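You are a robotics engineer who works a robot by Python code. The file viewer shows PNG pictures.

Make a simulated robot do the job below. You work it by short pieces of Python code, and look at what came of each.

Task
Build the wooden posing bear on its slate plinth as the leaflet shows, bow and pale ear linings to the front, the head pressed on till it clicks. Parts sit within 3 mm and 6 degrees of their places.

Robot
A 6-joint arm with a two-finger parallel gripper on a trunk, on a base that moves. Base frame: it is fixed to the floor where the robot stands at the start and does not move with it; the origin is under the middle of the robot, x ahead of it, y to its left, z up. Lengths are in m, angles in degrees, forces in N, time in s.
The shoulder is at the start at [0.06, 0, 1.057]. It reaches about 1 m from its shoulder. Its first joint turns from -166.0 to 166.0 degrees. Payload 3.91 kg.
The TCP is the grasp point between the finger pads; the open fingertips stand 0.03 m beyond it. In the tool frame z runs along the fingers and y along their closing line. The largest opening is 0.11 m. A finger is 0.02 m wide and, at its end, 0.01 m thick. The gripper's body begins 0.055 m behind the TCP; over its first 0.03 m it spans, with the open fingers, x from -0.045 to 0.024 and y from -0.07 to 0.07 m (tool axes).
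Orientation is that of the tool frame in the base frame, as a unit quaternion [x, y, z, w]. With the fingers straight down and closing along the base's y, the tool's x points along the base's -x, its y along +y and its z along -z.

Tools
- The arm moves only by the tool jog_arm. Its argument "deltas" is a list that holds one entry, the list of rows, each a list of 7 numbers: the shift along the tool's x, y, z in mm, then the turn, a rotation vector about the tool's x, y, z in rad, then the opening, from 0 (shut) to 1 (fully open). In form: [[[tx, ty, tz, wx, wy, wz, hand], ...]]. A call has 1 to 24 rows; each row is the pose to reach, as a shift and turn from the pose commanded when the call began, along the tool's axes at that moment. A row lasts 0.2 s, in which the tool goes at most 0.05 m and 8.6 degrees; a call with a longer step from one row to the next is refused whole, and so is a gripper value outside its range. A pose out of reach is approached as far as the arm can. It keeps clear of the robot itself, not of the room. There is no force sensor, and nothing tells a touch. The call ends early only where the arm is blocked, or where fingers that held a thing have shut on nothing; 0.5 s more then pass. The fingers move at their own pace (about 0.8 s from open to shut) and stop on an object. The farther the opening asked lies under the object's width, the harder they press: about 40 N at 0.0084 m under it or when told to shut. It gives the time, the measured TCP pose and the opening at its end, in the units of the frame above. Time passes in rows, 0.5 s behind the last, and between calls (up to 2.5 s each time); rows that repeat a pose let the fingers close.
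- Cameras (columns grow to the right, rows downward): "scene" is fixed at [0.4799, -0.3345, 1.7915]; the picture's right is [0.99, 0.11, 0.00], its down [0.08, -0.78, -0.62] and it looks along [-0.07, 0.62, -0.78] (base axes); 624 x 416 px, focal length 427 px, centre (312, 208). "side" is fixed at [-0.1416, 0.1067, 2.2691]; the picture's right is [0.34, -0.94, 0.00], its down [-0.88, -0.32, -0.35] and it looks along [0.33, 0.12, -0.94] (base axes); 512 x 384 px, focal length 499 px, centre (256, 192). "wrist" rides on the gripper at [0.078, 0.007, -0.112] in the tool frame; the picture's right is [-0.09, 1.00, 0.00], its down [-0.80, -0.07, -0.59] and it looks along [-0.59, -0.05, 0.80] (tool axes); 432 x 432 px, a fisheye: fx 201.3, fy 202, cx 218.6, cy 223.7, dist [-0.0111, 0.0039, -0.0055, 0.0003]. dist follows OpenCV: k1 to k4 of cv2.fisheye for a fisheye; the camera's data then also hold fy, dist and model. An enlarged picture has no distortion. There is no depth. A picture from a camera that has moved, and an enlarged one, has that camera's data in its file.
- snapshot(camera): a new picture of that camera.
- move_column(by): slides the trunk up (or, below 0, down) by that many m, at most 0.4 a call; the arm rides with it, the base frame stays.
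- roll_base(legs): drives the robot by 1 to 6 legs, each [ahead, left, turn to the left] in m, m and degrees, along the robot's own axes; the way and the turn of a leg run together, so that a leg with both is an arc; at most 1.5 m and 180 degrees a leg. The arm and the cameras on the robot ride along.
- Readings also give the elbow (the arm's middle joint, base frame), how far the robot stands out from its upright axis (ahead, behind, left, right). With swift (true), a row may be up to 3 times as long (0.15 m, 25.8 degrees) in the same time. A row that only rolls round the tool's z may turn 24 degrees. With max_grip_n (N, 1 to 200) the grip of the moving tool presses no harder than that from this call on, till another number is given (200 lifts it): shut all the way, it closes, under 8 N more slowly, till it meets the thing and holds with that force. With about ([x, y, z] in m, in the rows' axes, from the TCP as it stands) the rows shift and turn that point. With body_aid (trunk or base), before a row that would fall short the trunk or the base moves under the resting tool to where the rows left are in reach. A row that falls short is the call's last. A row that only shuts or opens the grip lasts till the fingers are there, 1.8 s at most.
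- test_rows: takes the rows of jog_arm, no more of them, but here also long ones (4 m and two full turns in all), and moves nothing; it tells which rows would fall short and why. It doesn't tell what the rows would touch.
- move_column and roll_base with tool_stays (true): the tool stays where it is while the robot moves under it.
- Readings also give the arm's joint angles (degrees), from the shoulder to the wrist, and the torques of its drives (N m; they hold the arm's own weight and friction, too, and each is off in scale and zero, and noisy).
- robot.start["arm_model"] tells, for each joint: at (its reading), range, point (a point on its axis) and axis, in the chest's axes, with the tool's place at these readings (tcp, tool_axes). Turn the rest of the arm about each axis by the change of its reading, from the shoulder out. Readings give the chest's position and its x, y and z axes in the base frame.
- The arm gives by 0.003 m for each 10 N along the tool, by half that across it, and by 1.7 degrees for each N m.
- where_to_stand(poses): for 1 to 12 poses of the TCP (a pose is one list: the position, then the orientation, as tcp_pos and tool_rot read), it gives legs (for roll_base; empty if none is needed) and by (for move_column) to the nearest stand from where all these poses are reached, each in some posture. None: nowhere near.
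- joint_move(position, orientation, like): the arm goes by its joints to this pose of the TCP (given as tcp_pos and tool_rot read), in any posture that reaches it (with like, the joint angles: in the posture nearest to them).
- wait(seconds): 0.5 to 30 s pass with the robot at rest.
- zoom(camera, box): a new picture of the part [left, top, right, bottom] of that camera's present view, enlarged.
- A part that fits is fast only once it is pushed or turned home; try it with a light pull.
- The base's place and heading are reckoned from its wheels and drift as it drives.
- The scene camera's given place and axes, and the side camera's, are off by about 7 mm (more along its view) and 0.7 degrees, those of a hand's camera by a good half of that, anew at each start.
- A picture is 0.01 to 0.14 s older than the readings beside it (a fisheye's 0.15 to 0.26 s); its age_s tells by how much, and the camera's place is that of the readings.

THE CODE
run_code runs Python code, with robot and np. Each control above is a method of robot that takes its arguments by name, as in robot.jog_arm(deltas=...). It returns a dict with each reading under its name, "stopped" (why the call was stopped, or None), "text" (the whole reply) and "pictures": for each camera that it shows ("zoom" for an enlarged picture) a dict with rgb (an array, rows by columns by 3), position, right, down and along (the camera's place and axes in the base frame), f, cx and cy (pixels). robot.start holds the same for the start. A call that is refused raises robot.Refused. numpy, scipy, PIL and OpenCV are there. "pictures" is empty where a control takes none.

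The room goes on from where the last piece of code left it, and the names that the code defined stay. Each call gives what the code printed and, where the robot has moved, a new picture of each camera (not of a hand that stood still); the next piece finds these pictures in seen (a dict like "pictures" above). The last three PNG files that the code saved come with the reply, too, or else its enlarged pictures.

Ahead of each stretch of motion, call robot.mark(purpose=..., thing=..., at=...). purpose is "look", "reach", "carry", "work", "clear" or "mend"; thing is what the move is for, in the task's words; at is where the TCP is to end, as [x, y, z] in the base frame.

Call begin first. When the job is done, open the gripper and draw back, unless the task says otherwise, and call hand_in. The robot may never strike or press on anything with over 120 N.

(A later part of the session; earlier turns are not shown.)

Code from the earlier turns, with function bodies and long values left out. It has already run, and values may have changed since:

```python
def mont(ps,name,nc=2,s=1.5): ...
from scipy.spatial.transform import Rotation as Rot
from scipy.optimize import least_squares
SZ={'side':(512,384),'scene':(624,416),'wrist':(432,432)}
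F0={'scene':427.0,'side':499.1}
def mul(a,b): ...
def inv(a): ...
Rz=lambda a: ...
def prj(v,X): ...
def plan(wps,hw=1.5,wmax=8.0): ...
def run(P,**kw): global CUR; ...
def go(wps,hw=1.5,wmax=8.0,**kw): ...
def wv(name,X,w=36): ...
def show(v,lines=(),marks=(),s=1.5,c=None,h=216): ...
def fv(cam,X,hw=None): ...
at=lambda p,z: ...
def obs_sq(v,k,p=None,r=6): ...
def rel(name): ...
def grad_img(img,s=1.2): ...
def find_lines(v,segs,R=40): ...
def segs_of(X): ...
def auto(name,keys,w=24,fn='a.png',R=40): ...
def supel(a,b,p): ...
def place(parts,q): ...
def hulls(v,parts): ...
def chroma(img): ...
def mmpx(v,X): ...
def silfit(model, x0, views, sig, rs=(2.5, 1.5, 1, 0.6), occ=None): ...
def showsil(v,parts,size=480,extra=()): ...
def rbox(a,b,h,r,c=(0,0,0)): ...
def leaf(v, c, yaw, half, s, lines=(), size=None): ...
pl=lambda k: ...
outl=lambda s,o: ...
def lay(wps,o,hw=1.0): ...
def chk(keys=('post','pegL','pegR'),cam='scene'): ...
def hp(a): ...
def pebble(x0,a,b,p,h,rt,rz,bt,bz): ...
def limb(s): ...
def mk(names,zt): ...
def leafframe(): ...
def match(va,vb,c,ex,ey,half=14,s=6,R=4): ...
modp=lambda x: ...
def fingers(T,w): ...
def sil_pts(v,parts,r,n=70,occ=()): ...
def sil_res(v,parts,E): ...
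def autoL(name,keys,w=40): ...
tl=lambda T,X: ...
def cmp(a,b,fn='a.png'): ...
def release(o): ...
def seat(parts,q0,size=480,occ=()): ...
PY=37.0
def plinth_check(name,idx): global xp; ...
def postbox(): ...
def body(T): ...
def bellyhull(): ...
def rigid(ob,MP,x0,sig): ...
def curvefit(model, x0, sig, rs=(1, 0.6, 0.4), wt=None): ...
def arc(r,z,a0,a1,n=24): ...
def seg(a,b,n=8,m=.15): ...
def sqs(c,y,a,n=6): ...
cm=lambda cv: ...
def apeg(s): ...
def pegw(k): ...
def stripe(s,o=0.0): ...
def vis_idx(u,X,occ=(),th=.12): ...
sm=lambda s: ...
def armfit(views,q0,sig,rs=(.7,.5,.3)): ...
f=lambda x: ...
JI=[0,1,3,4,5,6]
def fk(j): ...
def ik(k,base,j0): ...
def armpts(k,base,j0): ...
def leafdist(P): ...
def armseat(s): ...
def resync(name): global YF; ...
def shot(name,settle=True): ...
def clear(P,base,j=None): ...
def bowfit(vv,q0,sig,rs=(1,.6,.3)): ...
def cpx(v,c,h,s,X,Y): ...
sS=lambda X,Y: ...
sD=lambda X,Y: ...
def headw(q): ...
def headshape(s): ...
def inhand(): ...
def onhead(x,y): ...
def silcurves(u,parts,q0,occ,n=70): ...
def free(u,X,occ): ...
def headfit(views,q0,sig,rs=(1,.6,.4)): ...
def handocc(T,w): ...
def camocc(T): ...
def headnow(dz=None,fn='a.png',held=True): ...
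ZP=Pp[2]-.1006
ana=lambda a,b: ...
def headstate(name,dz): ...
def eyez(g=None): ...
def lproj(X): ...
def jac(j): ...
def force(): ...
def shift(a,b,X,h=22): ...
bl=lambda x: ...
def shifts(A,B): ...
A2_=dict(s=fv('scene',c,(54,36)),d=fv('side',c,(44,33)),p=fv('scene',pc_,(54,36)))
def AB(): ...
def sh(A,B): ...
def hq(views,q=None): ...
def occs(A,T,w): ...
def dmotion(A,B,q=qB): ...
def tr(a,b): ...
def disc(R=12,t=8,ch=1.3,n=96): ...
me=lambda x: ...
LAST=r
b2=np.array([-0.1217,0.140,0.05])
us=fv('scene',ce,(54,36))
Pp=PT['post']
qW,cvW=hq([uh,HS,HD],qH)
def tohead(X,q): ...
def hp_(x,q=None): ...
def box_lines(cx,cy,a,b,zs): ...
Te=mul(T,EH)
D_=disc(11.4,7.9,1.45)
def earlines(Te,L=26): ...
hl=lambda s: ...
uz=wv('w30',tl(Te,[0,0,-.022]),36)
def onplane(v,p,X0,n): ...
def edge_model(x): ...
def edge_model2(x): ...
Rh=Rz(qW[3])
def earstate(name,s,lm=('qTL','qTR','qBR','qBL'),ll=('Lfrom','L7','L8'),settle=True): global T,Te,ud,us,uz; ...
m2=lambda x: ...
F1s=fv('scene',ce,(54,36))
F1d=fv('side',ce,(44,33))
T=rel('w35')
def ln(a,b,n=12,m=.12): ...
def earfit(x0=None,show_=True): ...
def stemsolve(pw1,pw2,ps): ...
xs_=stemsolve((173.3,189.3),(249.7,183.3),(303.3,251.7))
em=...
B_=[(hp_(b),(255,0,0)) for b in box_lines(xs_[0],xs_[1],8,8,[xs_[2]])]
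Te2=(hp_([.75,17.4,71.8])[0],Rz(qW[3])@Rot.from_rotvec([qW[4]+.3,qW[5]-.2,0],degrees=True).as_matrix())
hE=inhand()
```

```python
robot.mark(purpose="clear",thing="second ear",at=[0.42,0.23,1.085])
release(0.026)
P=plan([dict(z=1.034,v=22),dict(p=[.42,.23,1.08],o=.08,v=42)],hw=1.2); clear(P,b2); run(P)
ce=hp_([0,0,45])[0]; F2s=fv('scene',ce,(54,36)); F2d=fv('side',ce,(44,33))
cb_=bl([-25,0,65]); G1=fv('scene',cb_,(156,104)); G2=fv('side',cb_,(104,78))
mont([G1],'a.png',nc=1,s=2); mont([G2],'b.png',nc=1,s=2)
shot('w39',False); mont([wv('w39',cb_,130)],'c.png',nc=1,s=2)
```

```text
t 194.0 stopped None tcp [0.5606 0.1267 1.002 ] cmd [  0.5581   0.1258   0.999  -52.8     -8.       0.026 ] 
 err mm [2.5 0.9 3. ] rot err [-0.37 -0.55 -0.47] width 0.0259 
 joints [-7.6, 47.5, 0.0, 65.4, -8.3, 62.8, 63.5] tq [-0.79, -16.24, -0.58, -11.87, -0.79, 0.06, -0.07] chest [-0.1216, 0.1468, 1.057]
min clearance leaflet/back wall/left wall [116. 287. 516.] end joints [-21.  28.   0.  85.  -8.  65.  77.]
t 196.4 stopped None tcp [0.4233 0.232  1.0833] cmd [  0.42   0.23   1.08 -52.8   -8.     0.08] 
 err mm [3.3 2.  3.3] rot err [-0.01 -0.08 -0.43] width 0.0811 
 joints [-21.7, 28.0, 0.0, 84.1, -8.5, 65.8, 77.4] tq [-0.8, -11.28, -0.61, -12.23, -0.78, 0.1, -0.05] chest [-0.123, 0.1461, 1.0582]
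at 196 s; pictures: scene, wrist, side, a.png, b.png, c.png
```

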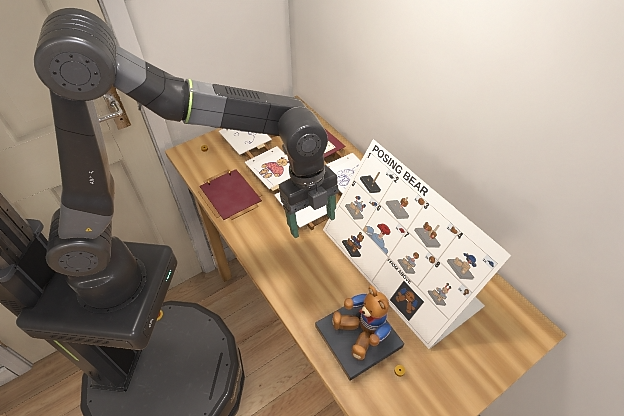

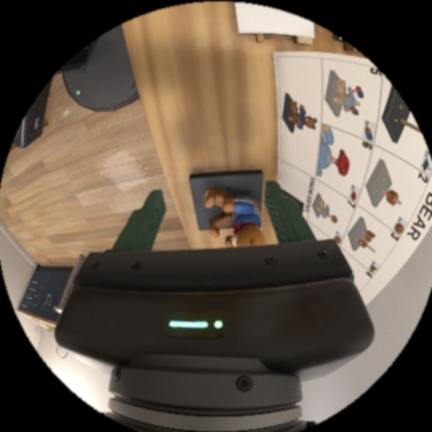

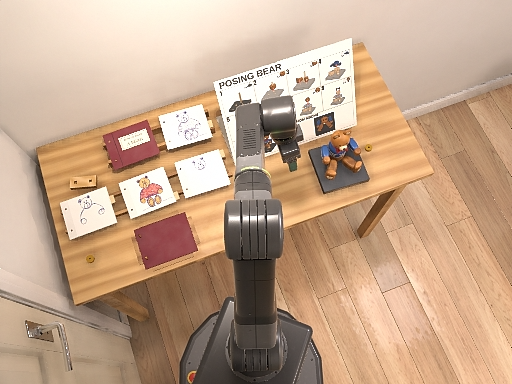

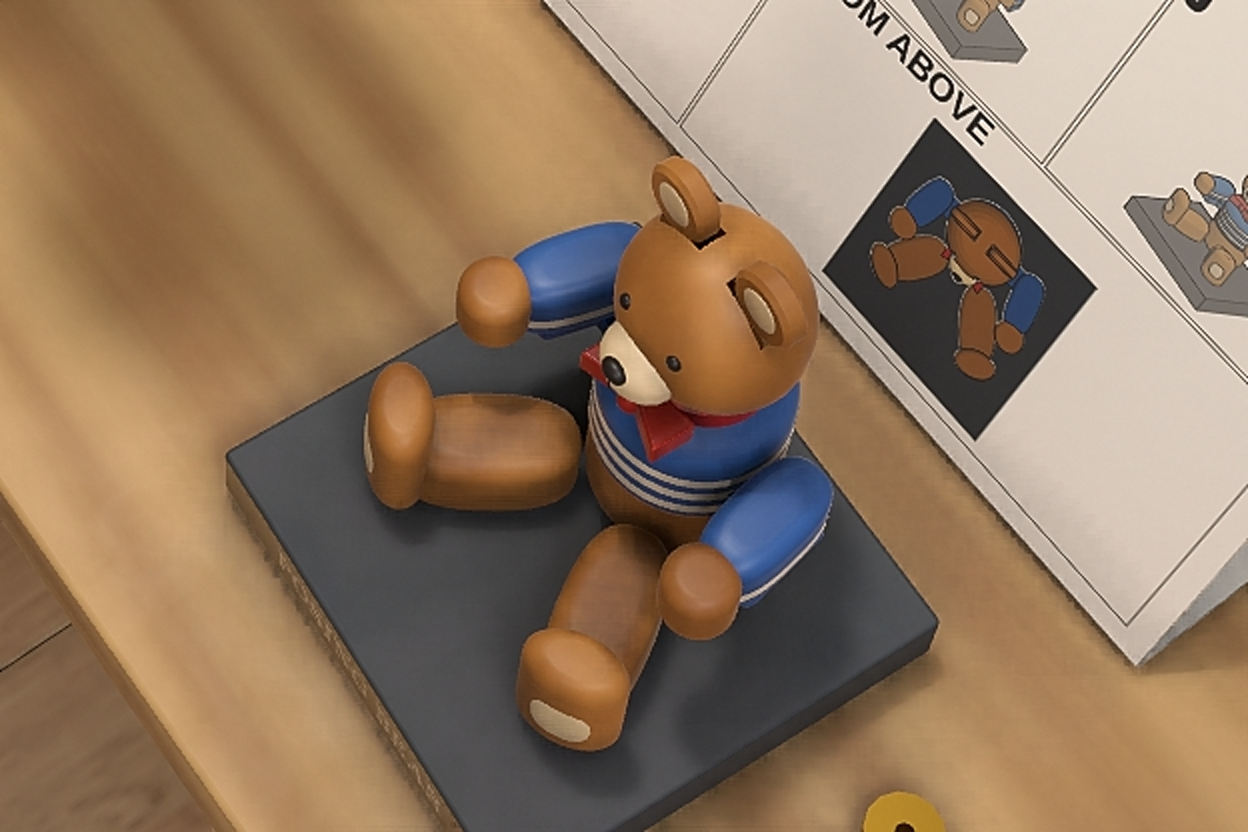

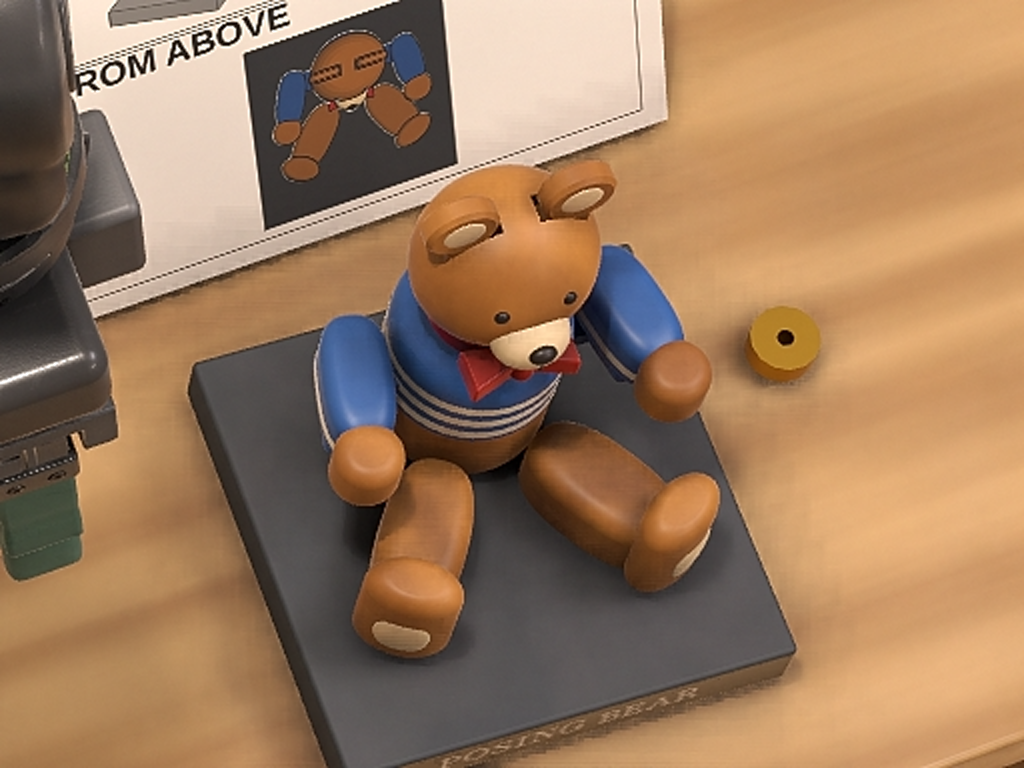

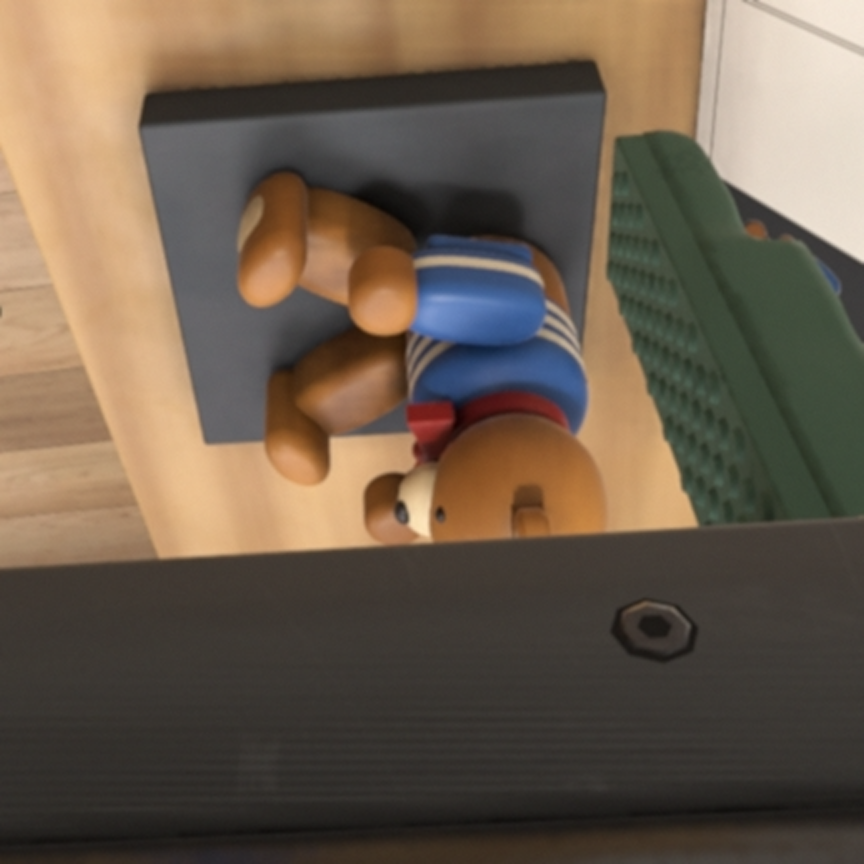

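```python
an=np.linspace(0,2*np.pi,60); ims=[]; allc=[]
for s,lp_ in((1,(477,131)),(-1,(592,154))):
    def lin(x): 
        X=place([np.c_[np.zeros(60),x[6]*np.cos(an),x[7]*np.sin(an)]/1000],x[:6])[0]; return [(F2s,X),(F2d,X)]
    x,sd=curvefit(lin,np.r_[hp_([-4.1,s*17.9,51.5])[0]*1000,PY,0,0,6.2,6.8],[2,2,2,4,0,4,1,1],rs=(1.2,.8,.5,.3))
    Xl=(x[:3]/1000-at(Pp,ZP))@Rz(PY)*1000; allc+=lin(x)
    print('lining',s,Xl.round(1),'yaw/lean',(x[3:6]-[PY,0,0]).round(1),x[6:].round(1),'real - leaflet mm',((lproj(Xl)-lp_)/[3.577,-3.235]).round(2))
eyez(2)
mont([show(u,[X for w_,X in allc if w_ is u],c=ce,s=2) for u in(F2s,F2d)],'a.png',nc=2,s=1)
for cam,fn in(('scene','b.png'),('side','c.png')):
    a=robot.start['pictures'][cam]; b=robot.snapshot(camera=cam)['pictures'][cam]
    g_=lambda p:(lambda x:np.clip(x/np.median(x)*150,0,255))(p['rgb'].mean(2))
    mont([np.stack([g_(a),g_(b),g_(b)],2).astype(np.uint8)],fn,nc=1,s=2.4)
```

```text
rms 0.42
lining 1 [ -4.   19.  135.5] yaw/lean [0.3 0.  0.8] [6.4 6.5] real - leaflet mm [-1.    0.45]
rms 0.38
lining -1 [ -3.4 -17.6 136. ] yaw/lean [1.  0.  1.2] [6.4 6.4] real - leaflet mm [0.31 1.23]
eye - seated place [array([ 0.01, -0.  ,  2.57]), array([0.  , 0.18, 1.05])]
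at 196 s; pictures: a.png, b.png, c.png
```

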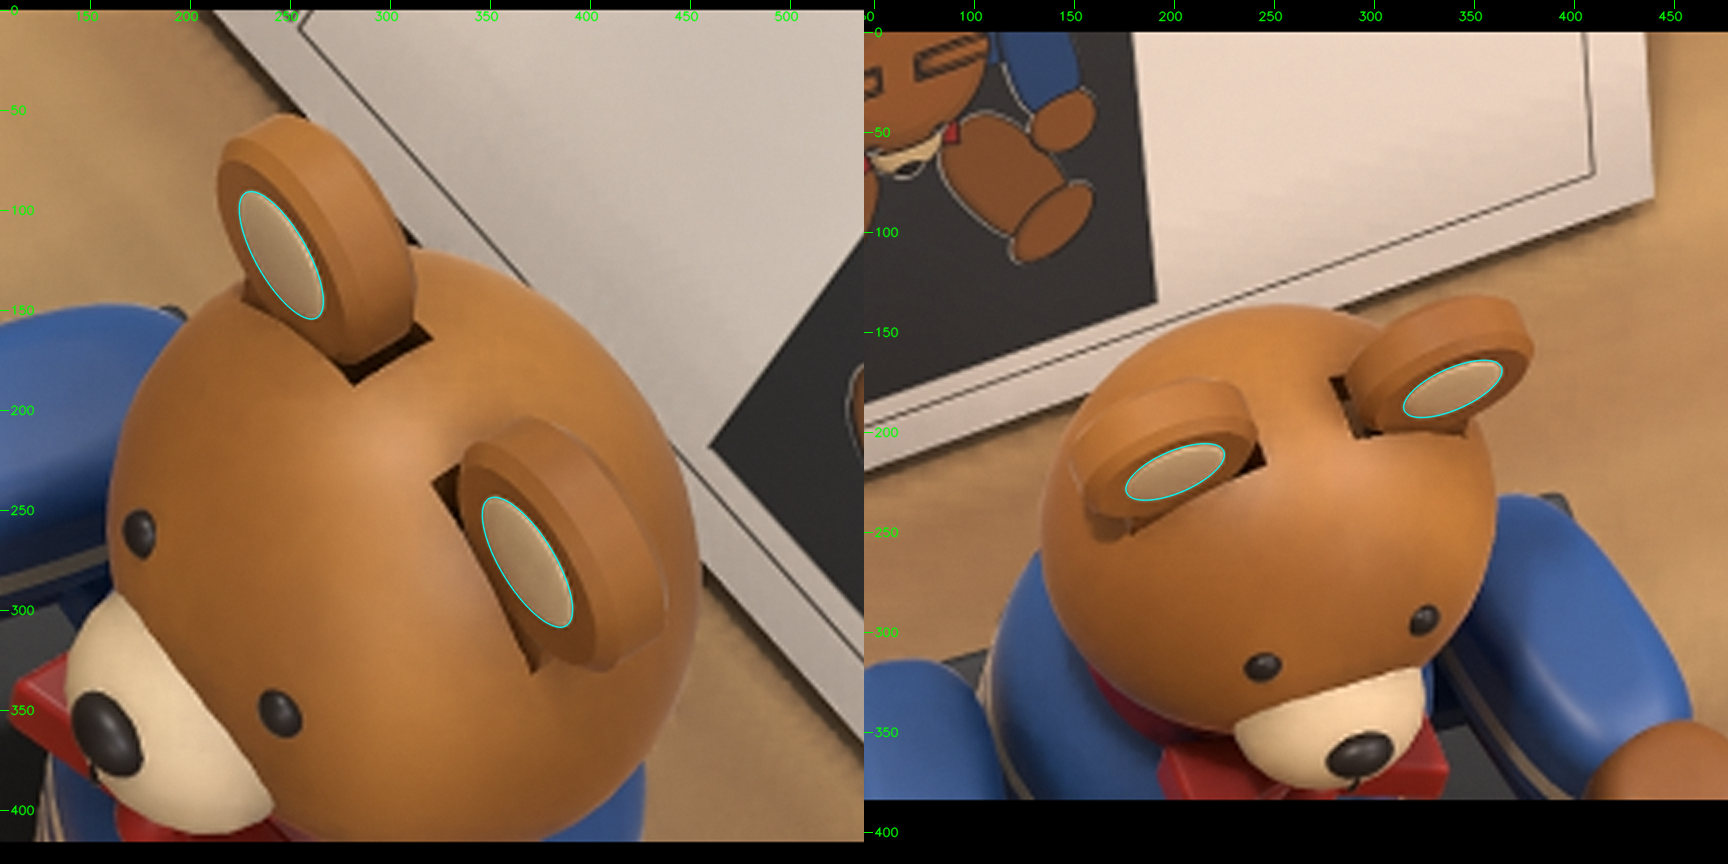

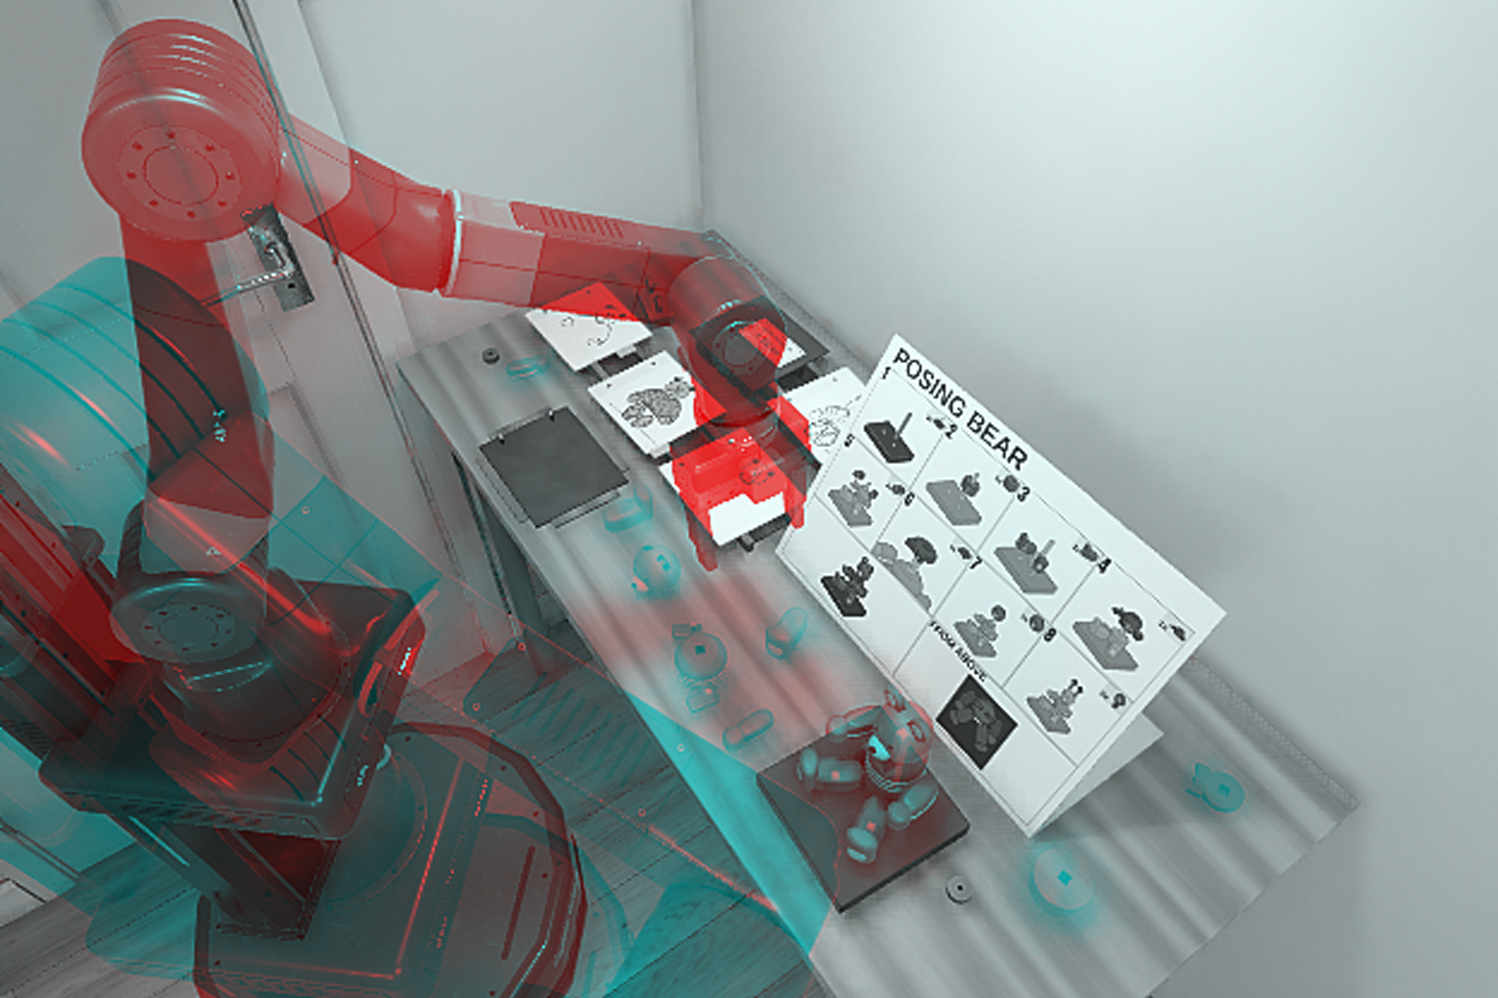

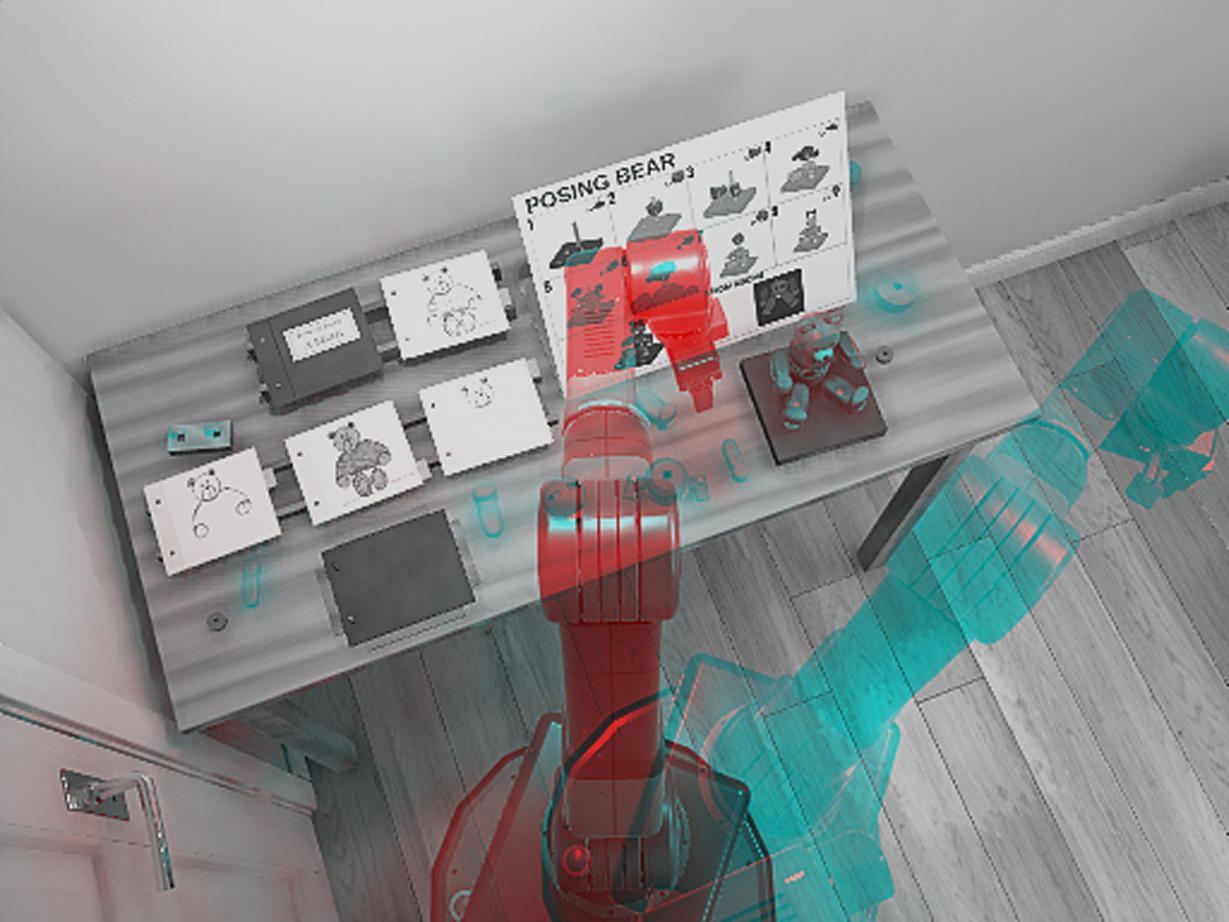

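```python
def same(v,cam):
    W,H=SZ[cam]; s=v['f']/F0[cam]; x=round(W/2-v['cx']/s); y=round(H/2-v['cy']/s)
    z=dict(v); z['rgb']=robot.zoom(camera=cam,box=[x,y,x+round(W/s),y+round(H/s)])['pictures']['zoom']['rgb']; z['occ']=[]; return z
A7_=dict(s=same(A2_['s'],'scene'),d=same(A2_['d'],'side'))
dmotion(A2_,A7_); sh(A2_,A7_)
A8=dict(s=F1s,d=F1d); A9=dict(s=same(F1s,'scene'),d=same(F1d,'side'))
A9['s']['occ']=A9['d']['occ']=[hp_(D_*1100+[0,s*18,51.5]) for s in(1,-1)]
dmotion(A8,A9)
mont([A7_['s']],'a.png',nc=1,s=1)
```

```text
306 centre shift [-0.04  0.21  0.07] rot [-0.68 -0.09  0.37] sd [0.   0.01 0.01 0.02 0.02 0.01]
nose (-0.02, 0.02) (-0.01, -0.01)
bow (0.12, 0.08) (0.03, -0.06)
260 centre shift [-0.05  0.32  0.01] rot [-1.05 -0.13  0.4 ] sd [0.01 0.01 0.01 0.04 0.03 0.02]
at 196 s; pictures: a.png
```

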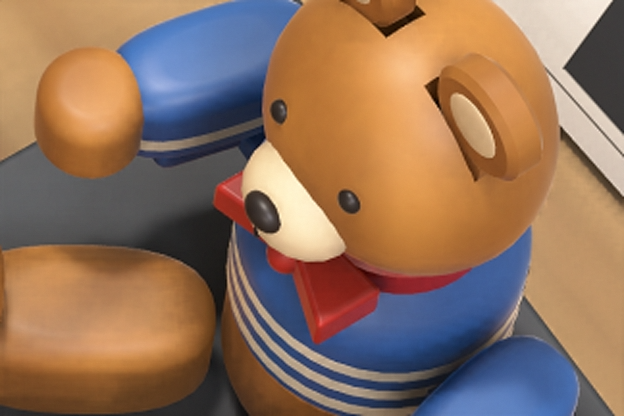

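Request:
hand_in()

```text
Handed in.
```

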